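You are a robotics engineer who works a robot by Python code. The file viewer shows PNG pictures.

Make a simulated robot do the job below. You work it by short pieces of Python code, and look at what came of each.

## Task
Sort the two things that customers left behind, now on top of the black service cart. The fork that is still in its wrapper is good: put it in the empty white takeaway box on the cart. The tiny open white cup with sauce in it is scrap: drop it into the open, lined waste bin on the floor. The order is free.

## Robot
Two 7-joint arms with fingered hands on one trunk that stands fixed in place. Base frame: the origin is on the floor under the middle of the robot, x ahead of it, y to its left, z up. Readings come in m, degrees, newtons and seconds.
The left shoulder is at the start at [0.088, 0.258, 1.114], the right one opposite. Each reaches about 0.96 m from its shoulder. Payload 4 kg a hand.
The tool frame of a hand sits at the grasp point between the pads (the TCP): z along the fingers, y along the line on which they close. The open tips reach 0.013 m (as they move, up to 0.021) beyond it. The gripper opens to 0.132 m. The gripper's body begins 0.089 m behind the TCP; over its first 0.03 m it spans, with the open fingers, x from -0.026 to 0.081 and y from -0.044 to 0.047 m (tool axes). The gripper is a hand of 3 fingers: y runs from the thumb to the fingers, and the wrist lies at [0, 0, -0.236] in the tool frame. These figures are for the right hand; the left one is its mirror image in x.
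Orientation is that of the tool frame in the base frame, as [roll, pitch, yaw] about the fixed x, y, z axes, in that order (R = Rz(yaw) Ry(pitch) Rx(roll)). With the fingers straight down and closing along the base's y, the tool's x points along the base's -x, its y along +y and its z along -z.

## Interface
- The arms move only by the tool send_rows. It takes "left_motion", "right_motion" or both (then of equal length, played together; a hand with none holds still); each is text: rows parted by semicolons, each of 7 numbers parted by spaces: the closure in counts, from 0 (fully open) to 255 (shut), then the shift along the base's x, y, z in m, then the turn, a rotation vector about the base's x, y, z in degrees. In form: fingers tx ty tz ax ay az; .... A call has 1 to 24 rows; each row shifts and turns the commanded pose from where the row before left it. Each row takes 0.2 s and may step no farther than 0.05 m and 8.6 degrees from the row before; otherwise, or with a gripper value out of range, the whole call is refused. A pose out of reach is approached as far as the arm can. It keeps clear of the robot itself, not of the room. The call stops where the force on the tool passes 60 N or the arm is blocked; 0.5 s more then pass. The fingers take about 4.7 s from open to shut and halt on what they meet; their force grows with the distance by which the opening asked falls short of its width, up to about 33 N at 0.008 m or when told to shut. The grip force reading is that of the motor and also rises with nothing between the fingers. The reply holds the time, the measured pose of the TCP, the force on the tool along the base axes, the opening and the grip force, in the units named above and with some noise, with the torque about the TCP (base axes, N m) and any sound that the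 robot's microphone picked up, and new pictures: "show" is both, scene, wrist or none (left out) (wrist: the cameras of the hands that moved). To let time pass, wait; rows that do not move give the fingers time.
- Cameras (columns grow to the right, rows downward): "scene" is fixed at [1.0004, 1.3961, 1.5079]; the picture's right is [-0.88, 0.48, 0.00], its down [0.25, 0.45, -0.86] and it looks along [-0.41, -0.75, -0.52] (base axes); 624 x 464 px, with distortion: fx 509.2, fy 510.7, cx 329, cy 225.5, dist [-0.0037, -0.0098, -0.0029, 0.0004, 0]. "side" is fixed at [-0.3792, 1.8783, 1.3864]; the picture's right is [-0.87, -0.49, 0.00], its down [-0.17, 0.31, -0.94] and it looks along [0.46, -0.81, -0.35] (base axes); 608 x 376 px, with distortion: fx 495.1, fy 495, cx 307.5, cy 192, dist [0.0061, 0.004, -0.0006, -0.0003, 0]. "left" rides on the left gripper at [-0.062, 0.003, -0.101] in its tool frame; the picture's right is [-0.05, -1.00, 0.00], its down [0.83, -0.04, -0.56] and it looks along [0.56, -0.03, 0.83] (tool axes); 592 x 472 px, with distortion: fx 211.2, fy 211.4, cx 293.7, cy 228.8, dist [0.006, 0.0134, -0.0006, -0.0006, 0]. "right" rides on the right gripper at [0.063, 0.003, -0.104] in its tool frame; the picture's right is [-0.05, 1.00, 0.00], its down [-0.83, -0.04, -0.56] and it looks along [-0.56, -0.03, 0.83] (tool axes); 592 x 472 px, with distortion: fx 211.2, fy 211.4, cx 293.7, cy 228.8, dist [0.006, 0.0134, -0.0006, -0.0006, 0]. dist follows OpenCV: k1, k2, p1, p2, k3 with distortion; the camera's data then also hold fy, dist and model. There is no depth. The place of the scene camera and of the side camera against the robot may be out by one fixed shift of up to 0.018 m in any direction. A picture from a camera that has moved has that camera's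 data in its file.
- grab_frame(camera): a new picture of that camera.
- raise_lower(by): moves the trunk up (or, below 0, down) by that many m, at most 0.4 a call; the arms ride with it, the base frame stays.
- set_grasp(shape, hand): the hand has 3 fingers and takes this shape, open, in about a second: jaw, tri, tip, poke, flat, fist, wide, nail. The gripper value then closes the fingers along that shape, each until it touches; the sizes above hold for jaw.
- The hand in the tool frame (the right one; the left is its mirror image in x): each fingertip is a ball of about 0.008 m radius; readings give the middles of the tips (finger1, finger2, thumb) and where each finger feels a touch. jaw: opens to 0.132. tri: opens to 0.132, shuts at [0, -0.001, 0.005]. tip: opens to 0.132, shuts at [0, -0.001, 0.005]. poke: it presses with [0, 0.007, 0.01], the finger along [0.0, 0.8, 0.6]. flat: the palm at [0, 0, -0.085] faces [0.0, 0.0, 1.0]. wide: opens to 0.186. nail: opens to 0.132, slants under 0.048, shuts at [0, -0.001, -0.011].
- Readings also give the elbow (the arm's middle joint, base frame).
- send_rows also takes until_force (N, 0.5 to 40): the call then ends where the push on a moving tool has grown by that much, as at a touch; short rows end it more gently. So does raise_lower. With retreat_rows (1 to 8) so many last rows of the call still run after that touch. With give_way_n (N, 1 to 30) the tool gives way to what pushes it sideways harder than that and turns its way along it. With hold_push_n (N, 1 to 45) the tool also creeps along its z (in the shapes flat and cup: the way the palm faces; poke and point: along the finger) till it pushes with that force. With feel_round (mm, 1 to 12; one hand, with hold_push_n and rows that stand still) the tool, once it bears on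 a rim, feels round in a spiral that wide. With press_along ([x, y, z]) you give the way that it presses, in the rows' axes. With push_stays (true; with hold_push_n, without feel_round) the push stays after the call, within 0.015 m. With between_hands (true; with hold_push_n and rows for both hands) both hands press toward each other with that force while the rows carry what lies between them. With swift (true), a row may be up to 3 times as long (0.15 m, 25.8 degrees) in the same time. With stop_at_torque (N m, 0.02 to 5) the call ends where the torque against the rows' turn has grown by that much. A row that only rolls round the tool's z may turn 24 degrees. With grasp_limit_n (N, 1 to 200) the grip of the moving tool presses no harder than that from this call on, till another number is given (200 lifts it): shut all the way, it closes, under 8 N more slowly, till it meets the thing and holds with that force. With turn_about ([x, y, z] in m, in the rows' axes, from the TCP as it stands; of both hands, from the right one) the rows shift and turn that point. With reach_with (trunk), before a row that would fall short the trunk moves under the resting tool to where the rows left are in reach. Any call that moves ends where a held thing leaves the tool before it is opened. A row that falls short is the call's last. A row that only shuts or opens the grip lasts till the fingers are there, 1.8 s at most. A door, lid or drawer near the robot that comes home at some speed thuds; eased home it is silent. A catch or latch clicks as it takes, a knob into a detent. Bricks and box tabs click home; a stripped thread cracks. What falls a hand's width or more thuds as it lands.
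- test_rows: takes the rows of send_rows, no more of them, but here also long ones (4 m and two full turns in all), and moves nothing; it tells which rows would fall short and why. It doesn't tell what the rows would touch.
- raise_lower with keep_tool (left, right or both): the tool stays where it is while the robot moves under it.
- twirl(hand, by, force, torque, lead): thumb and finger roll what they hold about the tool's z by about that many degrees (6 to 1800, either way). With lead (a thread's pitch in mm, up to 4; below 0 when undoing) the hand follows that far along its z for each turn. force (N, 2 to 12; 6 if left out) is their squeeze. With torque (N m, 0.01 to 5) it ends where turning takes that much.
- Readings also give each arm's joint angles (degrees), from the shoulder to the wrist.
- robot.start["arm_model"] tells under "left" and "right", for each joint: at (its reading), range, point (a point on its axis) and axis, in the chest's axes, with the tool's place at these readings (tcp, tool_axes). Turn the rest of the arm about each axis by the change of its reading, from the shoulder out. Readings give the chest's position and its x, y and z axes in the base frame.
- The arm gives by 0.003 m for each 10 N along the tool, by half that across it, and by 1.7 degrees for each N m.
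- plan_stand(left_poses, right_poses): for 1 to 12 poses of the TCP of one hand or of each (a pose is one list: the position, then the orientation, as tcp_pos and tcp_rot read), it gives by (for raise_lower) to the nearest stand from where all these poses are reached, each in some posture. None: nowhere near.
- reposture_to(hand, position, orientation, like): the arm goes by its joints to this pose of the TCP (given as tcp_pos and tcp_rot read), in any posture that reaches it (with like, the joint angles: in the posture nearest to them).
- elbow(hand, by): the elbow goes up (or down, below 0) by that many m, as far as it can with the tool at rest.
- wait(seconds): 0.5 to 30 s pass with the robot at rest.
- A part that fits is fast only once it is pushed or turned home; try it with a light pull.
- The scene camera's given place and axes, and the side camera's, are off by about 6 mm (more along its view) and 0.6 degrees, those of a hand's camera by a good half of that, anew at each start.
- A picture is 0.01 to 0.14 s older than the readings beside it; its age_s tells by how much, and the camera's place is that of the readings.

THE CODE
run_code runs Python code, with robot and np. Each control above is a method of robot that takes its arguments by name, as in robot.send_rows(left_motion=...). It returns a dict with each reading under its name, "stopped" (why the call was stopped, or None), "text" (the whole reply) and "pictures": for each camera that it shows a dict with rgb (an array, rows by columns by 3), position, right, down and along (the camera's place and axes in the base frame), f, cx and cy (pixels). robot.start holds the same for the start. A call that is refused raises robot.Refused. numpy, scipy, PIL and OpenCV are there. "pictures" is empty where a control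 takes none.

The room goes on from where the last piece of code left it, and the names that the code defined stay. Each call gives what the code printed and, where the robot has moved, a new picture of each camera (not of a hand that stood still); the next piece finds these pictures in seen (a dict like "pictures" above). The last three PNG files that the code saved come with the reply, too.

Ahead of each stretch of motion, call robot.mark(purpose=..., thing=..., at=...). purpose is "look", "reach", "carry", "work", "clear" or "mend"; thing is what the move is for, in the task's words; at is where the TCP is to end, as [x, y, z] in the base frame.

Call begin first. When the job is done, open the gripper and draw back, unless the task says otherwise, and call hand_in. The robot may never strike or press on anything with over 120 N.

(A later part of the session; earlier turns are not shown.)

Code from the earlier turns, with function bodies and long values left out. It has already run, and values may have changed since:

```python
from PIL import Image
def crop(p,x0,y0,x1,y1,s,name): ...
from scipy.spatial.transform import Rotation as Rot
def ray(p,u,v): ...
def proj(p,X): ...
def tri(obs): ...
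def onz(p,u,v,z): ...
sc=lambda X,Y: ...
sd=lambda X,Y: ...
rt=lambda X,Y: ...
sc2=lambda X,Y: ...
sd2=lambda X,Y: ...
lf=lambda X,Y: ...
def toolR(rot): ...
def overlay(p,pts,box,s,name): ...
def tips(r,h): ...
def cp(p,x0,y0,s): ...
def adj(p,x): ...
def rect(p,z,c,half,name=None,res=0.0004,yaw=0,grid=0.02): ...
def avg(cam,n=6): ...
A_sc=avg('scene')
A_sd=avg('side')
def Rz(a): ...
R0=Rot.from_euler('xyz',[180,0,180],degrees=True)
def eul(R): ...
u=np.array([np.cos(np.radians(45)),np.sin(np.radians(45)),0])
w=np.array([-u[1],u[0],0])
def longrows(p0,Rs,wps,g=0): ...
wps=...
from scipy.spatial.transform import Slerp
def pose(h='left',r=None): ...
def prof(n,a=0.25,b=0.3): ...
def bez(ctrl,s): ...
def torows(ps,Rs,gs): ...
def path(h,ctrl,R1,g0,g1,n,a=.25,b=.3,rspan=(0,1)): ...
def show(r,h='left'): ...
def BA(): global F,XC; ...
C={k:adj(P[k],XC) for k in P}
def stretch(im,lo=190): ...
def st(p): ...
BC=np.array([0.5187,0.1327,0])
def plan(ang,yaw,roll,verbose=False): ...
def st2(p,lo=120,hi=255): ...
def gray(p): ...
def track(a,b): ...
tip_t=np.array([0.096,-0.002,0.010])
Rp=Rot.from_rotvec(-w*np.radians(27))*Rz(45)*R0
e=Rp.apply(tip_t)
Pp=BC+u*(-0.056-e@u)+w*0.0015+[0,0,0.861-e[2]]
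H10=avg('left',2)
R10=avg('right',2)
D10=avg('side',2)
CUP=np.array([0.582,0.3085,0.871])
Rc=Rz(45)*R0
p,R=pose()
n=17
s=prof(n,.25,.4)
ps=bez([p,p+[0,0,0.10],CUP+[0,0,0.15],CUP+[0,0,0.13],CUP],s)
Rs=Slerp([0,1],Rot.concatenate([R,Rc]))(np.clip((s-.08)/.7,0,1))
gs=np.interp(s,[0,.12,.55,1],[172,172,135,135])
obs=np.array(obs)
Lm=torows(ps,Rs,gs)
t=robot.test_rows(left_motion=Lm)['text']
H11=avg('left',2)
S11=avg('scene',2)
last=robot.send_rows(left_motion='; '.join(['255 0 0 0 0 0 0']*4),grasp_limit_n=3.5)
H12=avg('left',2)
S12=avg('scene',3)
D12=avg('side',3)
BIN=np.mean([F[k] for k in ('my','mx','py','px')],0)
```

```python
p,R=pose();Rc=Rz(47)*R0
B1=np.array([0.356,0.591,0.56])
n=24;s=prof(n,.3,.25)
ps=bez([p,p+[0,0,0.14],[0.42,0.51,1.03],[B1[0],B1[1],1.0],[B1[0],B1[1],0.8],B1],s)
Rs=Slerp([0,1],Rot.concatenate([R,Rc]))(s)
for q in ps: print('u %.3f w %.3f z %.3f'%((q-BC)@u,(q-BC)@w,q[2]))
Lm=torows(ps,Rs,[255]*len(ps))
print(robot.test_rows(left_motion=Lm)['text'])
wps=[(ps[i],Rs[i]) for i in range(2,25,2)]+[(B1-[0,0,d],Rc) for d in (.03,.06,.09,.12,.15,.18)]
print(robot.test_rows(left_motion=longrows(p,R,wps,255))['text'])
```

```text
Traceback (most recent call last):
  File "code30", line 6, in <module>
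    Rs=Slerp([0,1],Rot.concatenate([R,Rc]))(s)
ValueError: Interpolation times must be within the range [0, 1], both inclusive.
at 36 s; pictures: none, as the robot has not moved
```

```python
s=np.clip(s,0,1)
Rs=Slerp([0,1],Rot.concatenate([R,Rc]))(s)
for q in ps: print('u %.3f w %.3f z %.3f'%((q-BC)@u,(q-BC)@w,q[2]))
Lm=torows(ps,Rs,[255]*len(ps))
print(robot.test_rows(left_motion=Lm)['text'])
wps=[(ps[i],Rs[i]) for i in range(2,25,2)]+[(B1-[0,0,d],Rc) for d in (.03,.06,.09,.12,.15,.18)]
print(robot.test_rows(left_motion=longrows(p,R,wps,255))['text'])
```

```text
u 0.171 w 0.079 z 0.871
u 0.171 w 0.079 z 0.874
u 0.171 w 0.080 z 0.883
u 0.171 w 0.083 z 0.898
u 0.172 w 0.092 z 0.917
u 0.174 w 0.109 z 0.938
u 0.176 w 0.135 z 0.958
u 0.180 w 0.171 z 0.974
u 0.184 w 0.212 z 0.984
u 0.189 w 0.255 z 0.986
u 0.194 w 0.298 z 0.980
u 0.198 w 0.338 z 0.963
u 0.201 w 0.371 z 0.936
u 0.204 w 0.396 z 0.901
u 0.206 w 0.413 z 0.861
u 0.207 w 0.424 z 0.819
u 0.208 w 0.431 z 0.777
u 0.209 w 0.435 z 0.733
u 0.209 w 0.438 z 0.690
u 0.209 w 0.439 z 0.650
u 0.209 w 0.439 z 0.618
u 0.209 w 0.439 z 0.593
u 0.209 w 0.439 z 0.574
u 0.209 w 0.439 z 0.564
u 0.209 w 0.439 z 0.560
every row is in reach
left fingertips at the last pose, as now bent (base frame): [[0.347, 0.615, 0.555], [0.329, 0.599, 0.555], [0.373, 0.575, 0.556]]
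every row is in reach
left fingertips at the last pose, as now bent (base frame): [[0.347, 0.616, 0.375], [0.329, 0.599, 0.375], [0.373, 0.575, 0.376]]
at 36 s; pictures: scene, side
```

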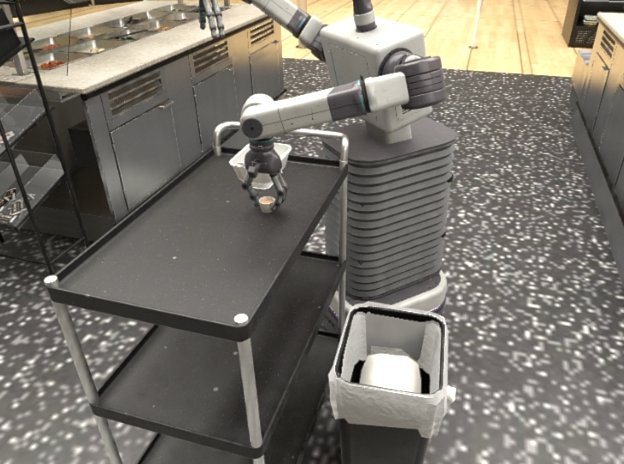

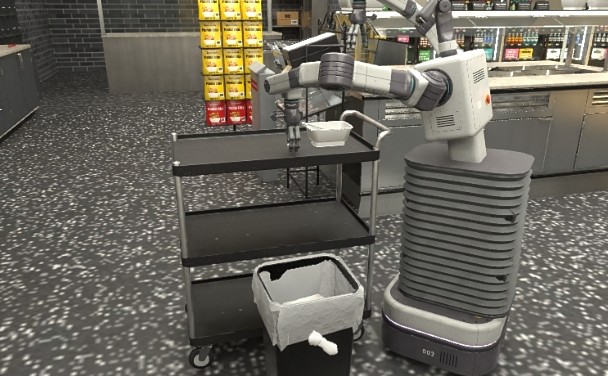

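```python
robot.mark(purpose='carry',thing='the tiny white cup with sauce, to the waste bin',at=[0.356,0.591,0.44])
last=robot.send_rows(left_motion=Lm);show(last)
H13=avg('left',2);S13=avg('scene',3);D13=avg('side',3)
crop(H13,0,0,592,472,2,'a.png')
Image.fromarray(np.hstack([rect(q,0.36,BIN,0.2,yaw=45,grid=.02,res=.001) for q in (C['left'],adj(H13,XC),C['scene'])])).save('b.png')
```

```text
stopped None
clock: 41.1
left_tcp_pos: [0.3534, 0.5907, 0.5595]
left_tcp_rot: [-179.9, 0.0, -133.1]
left_wrist_force: [0.0, -0.1, 0.0]
left_torque: [0.02, -0.01, 0.02]
left_width: 0.03
left_grip_force: 3.8
left_shape: jaw
left_fingertips: [[-0.012, 0.0232, 0.005], [0.0117, 0.024, 0.0053], [0.0002, -0.0233, 0.0039]]
left_touch: [[-0.0092, 0.0166, 0.0037], [0.0089, 0.018, 0.0035], [0.0014, -0.0169, 0.002]]
left_joint angles: [-23.1, 61.1, 14.7, 86.2, -113.3, 64.3, -54.7]
left_elbow: [0.0195, 0.5595, 0.9717]
left joints allow a turn about the tool's z of: [120.0, -260.0]
trunk travel left (down, up): [-0.157, 0.305]
chest position: [0.0538, 0.0009, 1.1224]
chest axes: [[0.9707, -0.0004, -0.2401], [0.0, 1.0, -0.0014], [0.2401, 0.0013, 0.9707]]
at 41 s; pictures: scene, left, side, a.png, b.png
```

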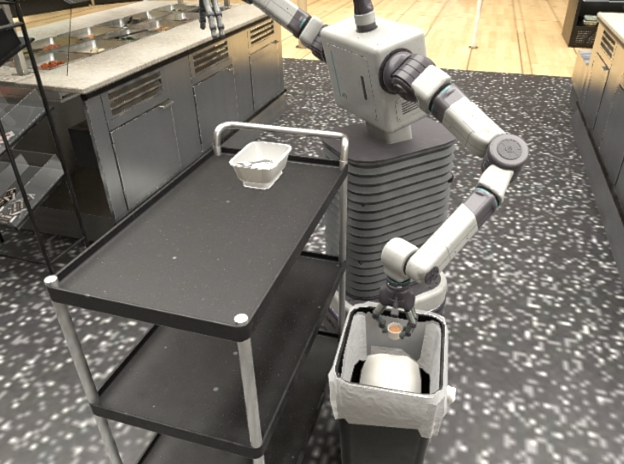

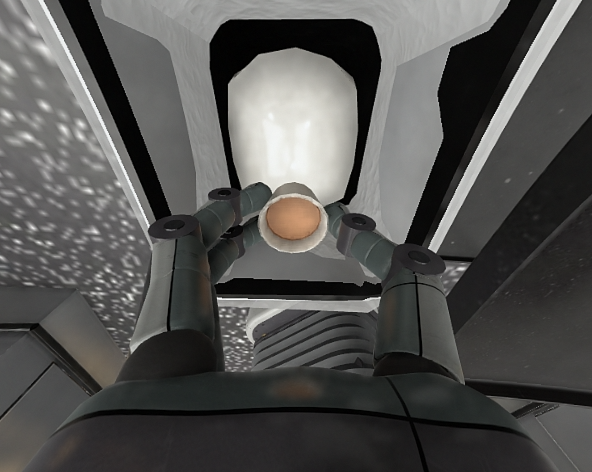

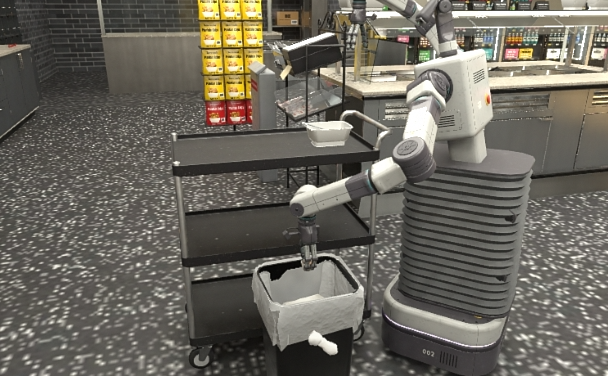

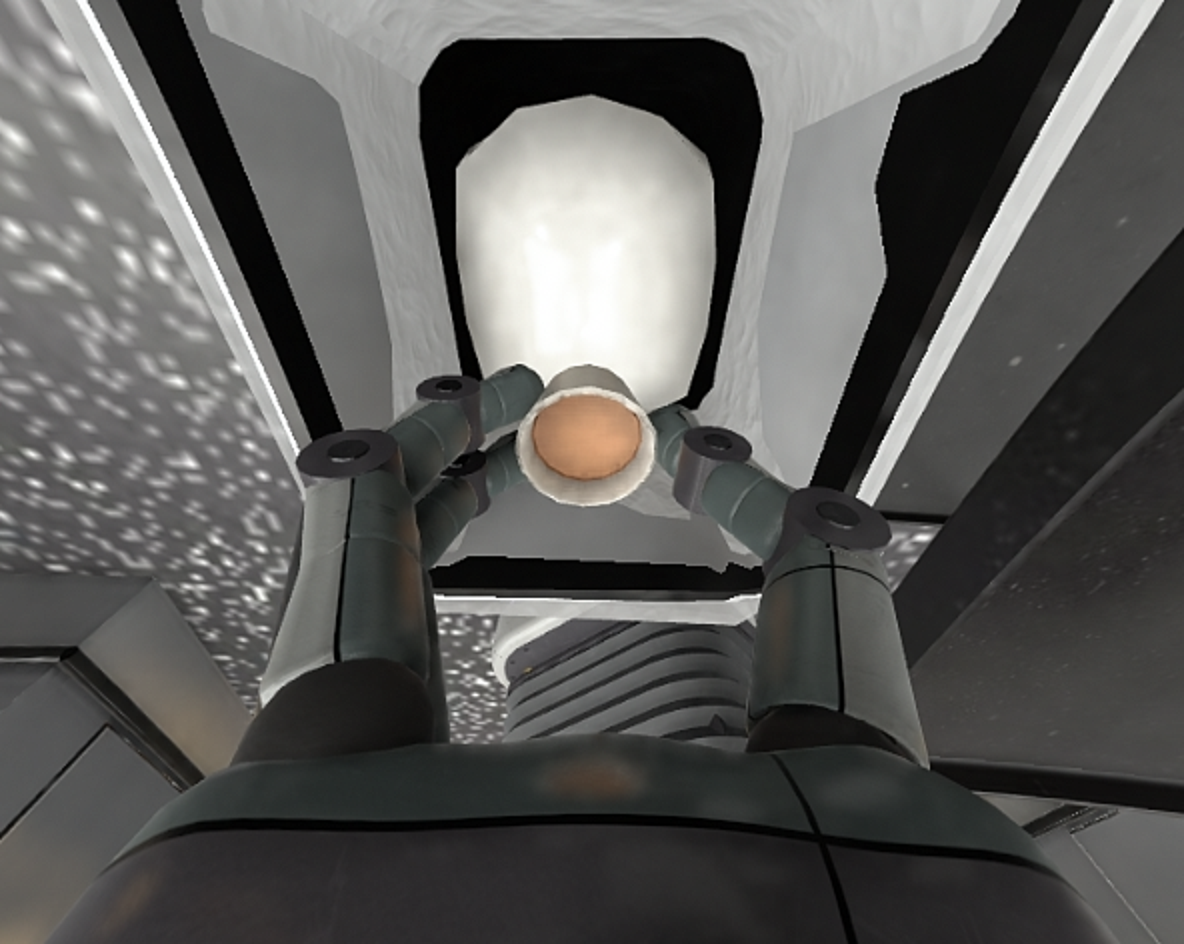

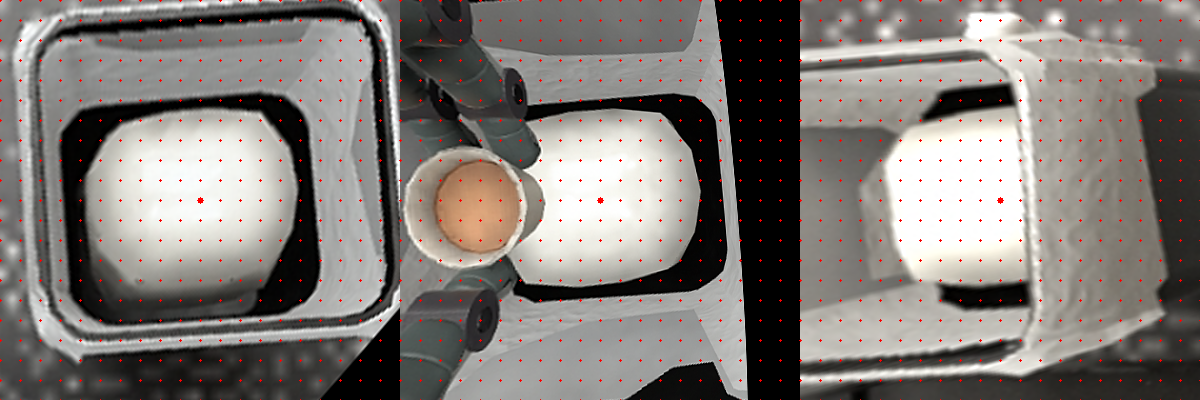

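```python
B2=np.array([0.354,0.590,0.455])
Lm,_,_=path('left',[B2],Rc,255,255,6,a=.3,b=.5)
robot.mark(purpose='carry',thing='the tiny white cup with sauce, into the waste bin',at=B2.tolist())
last=robot.send_rows(left_motion=Lm);print(last['stopped'],last['left_tcp_pos'],last['left_wrist_force'],last['left_width'])
assert last['stopped'] is None
robot.mark(purpose='clear',thing='the tiny white cup with sauce',at=[0.354,0.590,0.72])
last=robot.send_rows(left_motion='140 0 0 0 0 0 0');show(last)
H14=avg('left',2);S14=avg('scene',3)
crop(H14,0,0,592,472,2,'a.png');crop(S14,310,280,470,464,5,'b.png')
```

```text
None [0.356, 0.5908, 0.4553] [-0.6, 0.0, -0.4] 0.03
stopped None
clock: 44.8
left_tcp_pos: [0.3563, 0.5905, 0.4551]
left_tcp_rot: [-179.9, 0.0, -133.1]
left_wrist_force: [0.6, 0.1, 0.8]
left_mean force: [0.1, -0.01, -0.22]
left_torque: [-0.01, -0.02, -0.01]
left_width: 0.0582
left_grip_force: 0.0
left_shape: jaw
left_fingertips: [[-0.0117, 0.0371, 0.0051], [0.0114, 0.0368, 0.0042], [-0.0001, -0.0376, 0.0053]]
left_joint angles: [-5.4, 51.5, -0.7, 68.6, -119.9, 57.8, -62.3]
left_elbow: [0.0494, 0.5238, 0.9033]
left joints allow a turn about the tool's z of: [110.0, -260.0]
trunk travel left (down, up): [-0.157, 0.305]
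chest position: [0.0524, 0.0016, 1.1229]
chest axes: [[0.9712, -0.0003, -0.2382], [0.0, 1.0, -0.0013], [0.2382, 0.0013, 0.9712]]
heard: thud
at 45 s; pictures: scene, left, side, a.png, b.png
```

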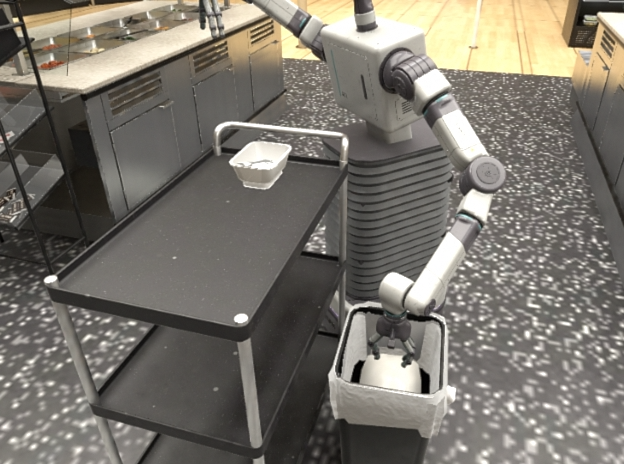

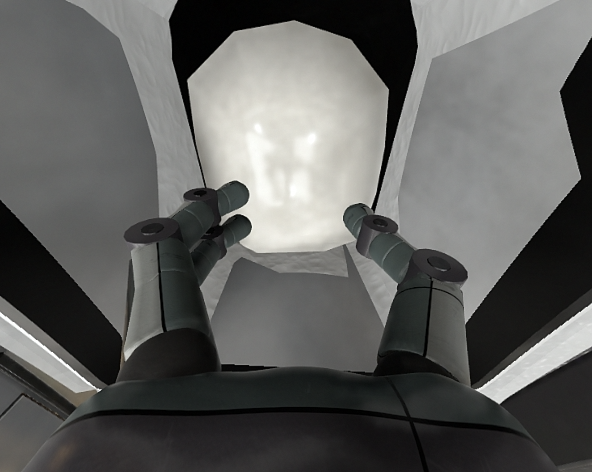

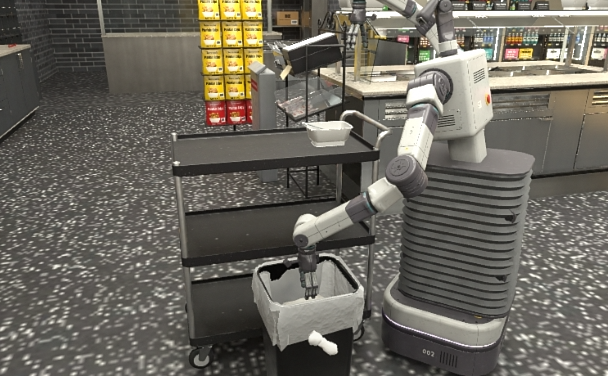

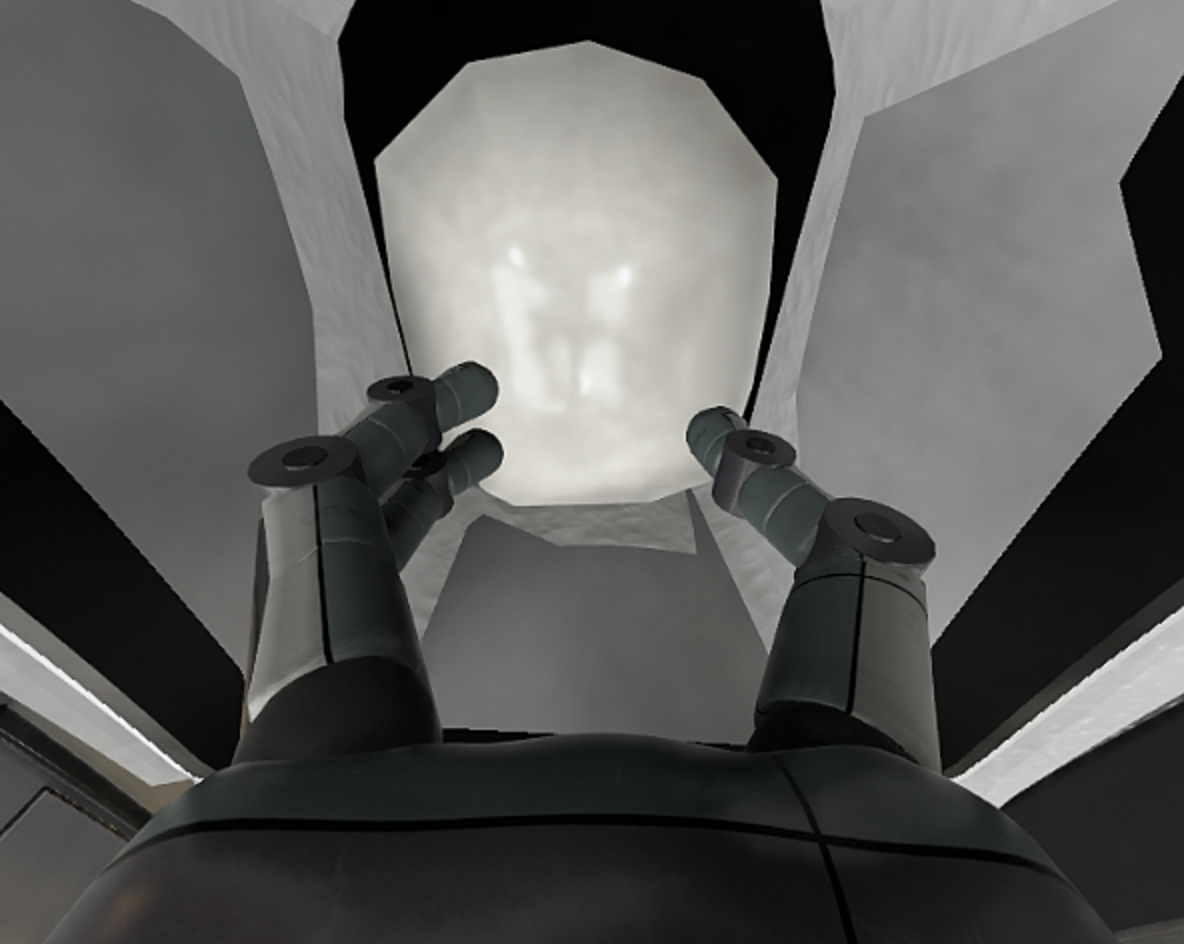

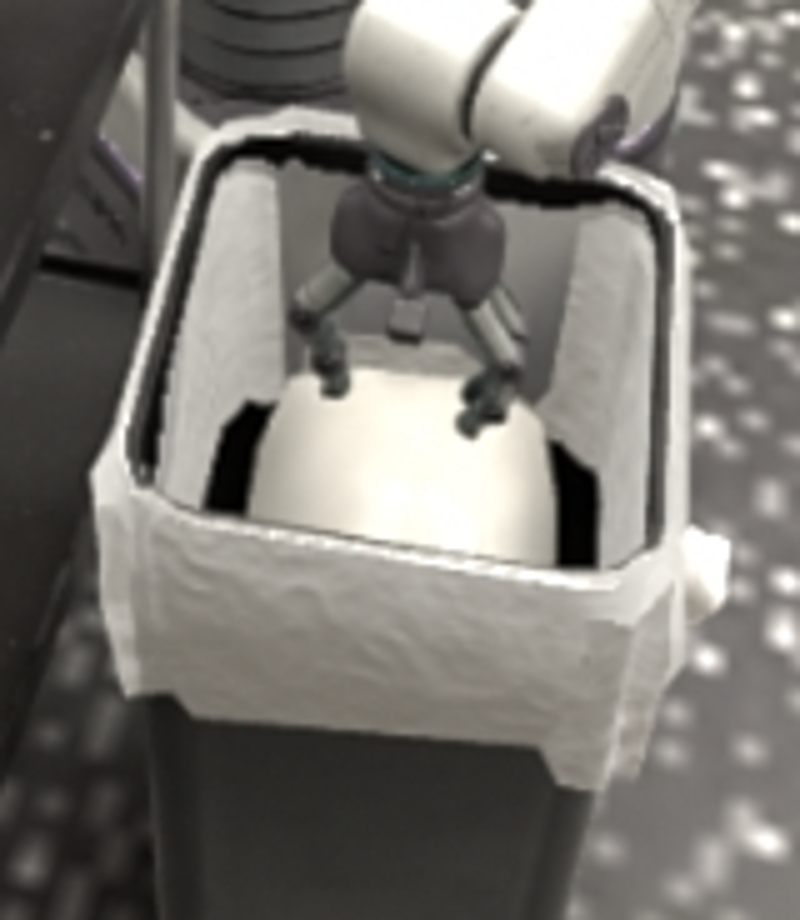

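```python
B3=np.array([0.335,0.59,0.72])
robot.mark(purpose='clear',thing='the waste bin',at=B3.tolist())
Lm,_,_=path('left',[[0.356,0.59,0.62],B3],Rc,135,0,12,a=.3,b=.4)
t=robot.test_rows(left_motion=Lm)['text'];assert t.startswith('every'),t
last=robot.send_rows(left_motion=Lm,grasp_limit_n=200);show(last)
S15=avg('scene',5);D15=avg('side',5);R15=avg('right',4)
crop(R15,400,0,592,200,5,'a.png')
def dif(a,b):
    a=a['rgb'].astype(float);b=b['rgb'].astype(float);b*=a.mean()/b.mean()
    return np.clip(np.abs(a-b)*3,0,255).astype(np.uint8)
Image.fromarray(np.vstack([dif(S15,A_sc)[:,:608],dif(D15,A_sd)])).save('b.png')
crop(S15,200,110,330,240,7,'c.png')
```

```text
stopped None
clock: 47.6
left_tcp_pos: [0.3347, 0.591, 0.7217]
left_tcp_rot: [180.0, 0.2, -133.1]
left_wrist_force: [-0.9, 0.4, -0.4]
left_torque: [0.03, 0.0, 0.02]
left_width: 0.1317
left_grip_force: 0.0
left_shape: jaw
left_fingertips: [[-0.0118, 0.0743, 0.0051], [0.0115, 0.0745, 0.0047], [-0.0003, -0.0767, 0.0035]]
left_joint angles: [-43.6, 57.3, 50.3, 105.4, -109.7, 83.8, -53.4]
left_elbow: [-0.0372, 0.5548, 1.0116]
left joints allow a turn about the tool's z of: [120.0, -250.0]
trunk travel left (down, up): [-0.157, 0.305]
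chest position: [0.0522, 0.0017, 1.1225]
chest axes: [[0.9712, -0.0003, -0.2384], [0.0, 1.0, -0.0014], [0.2384, 0.0014, 0.9712]]
at 48 s; pictures: scene, left, side, a.png, b.png, c.png
```

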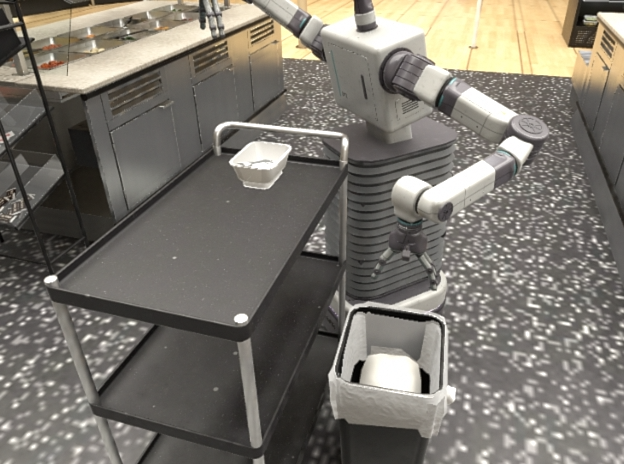

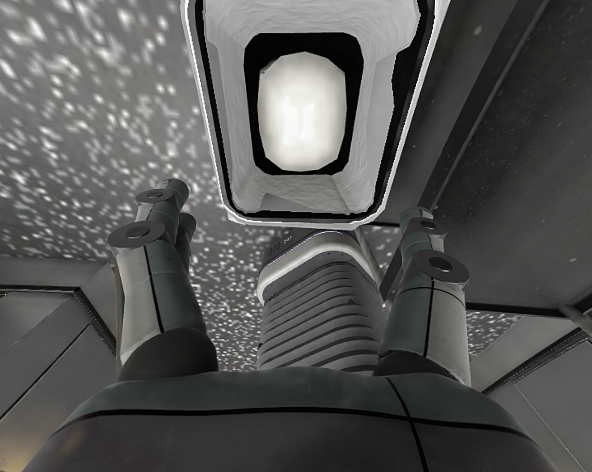

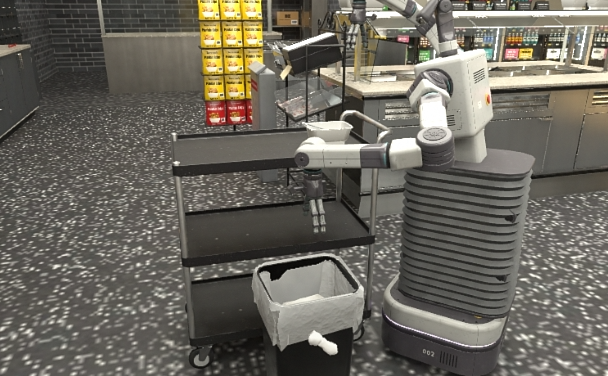

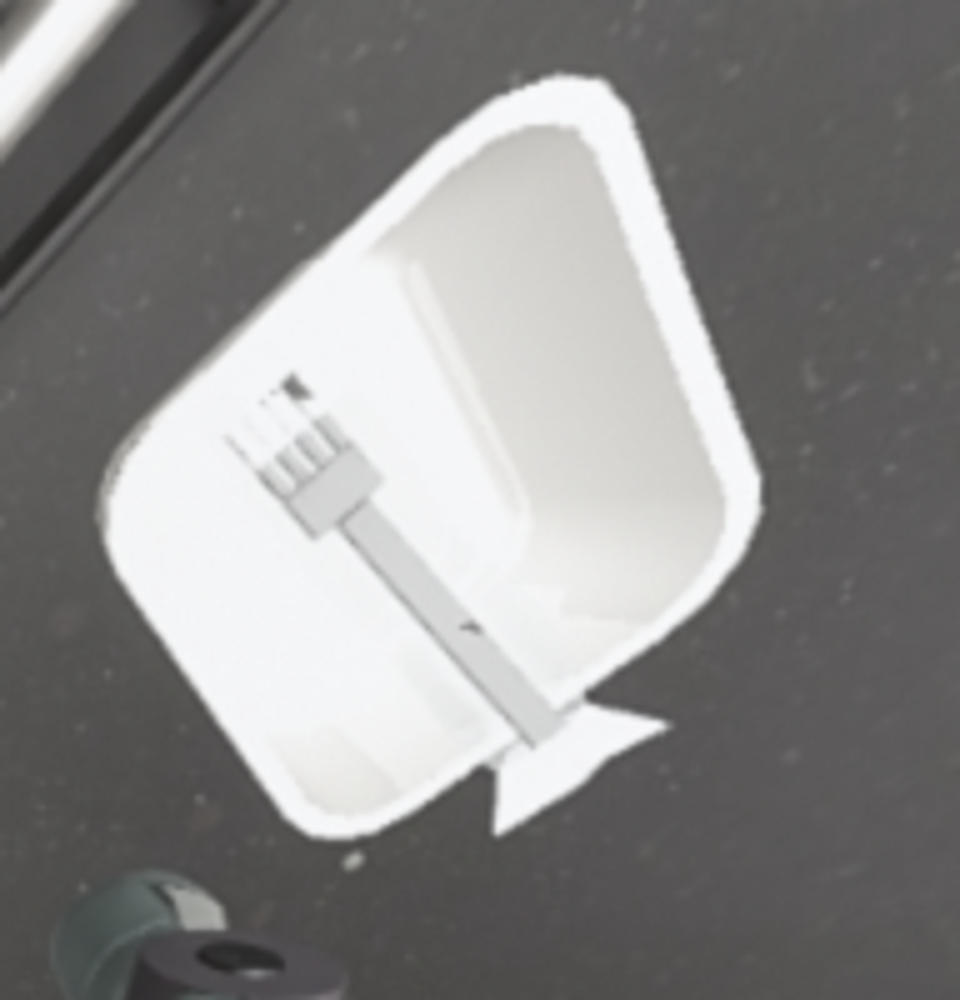

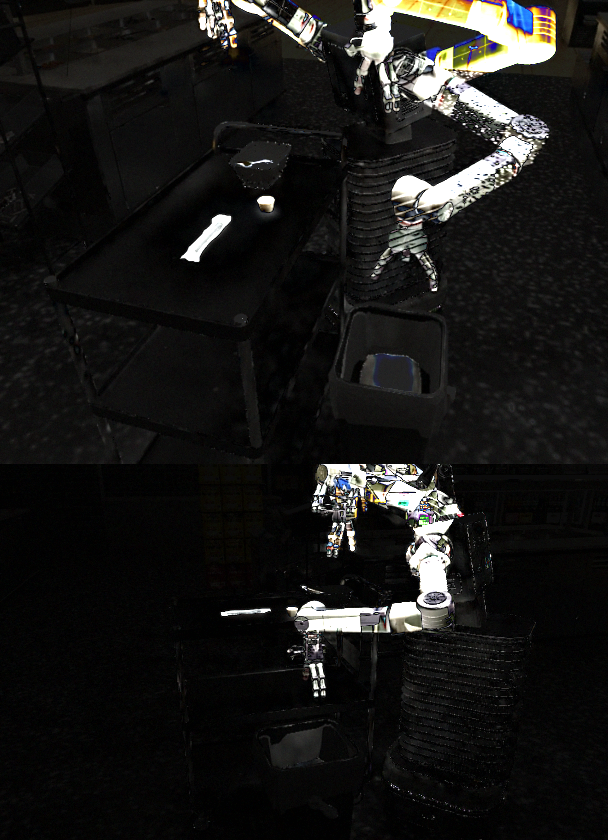

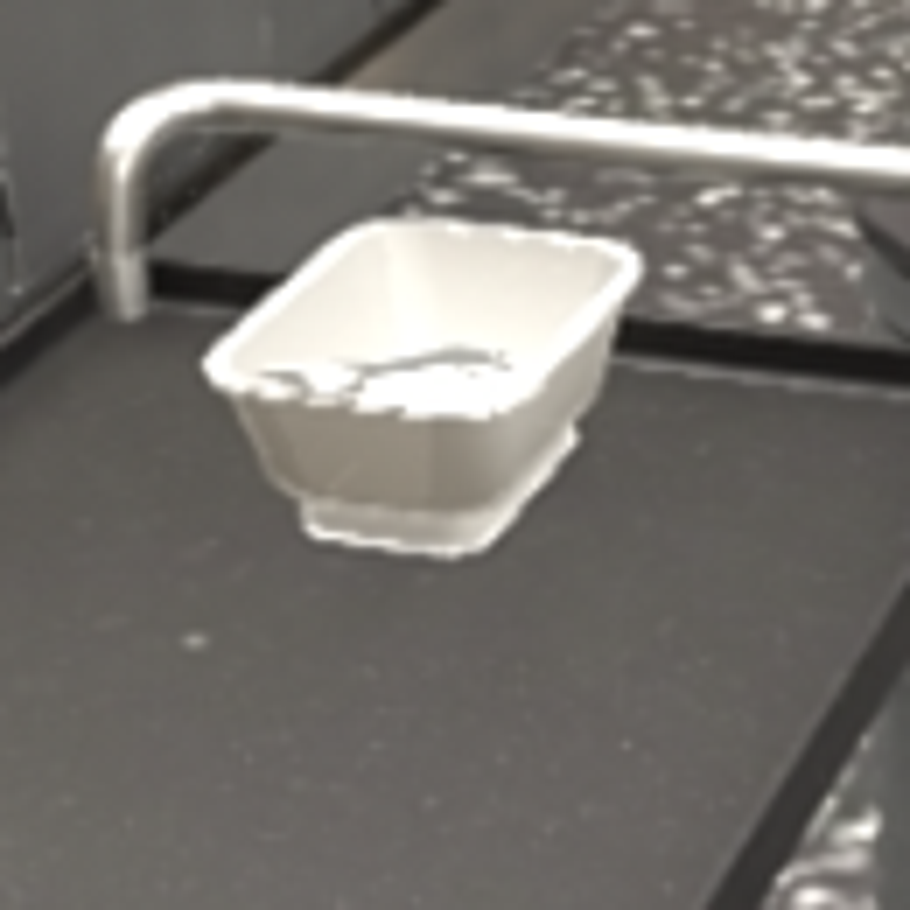

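Request:
hand_in()

```text
Handed in.
```

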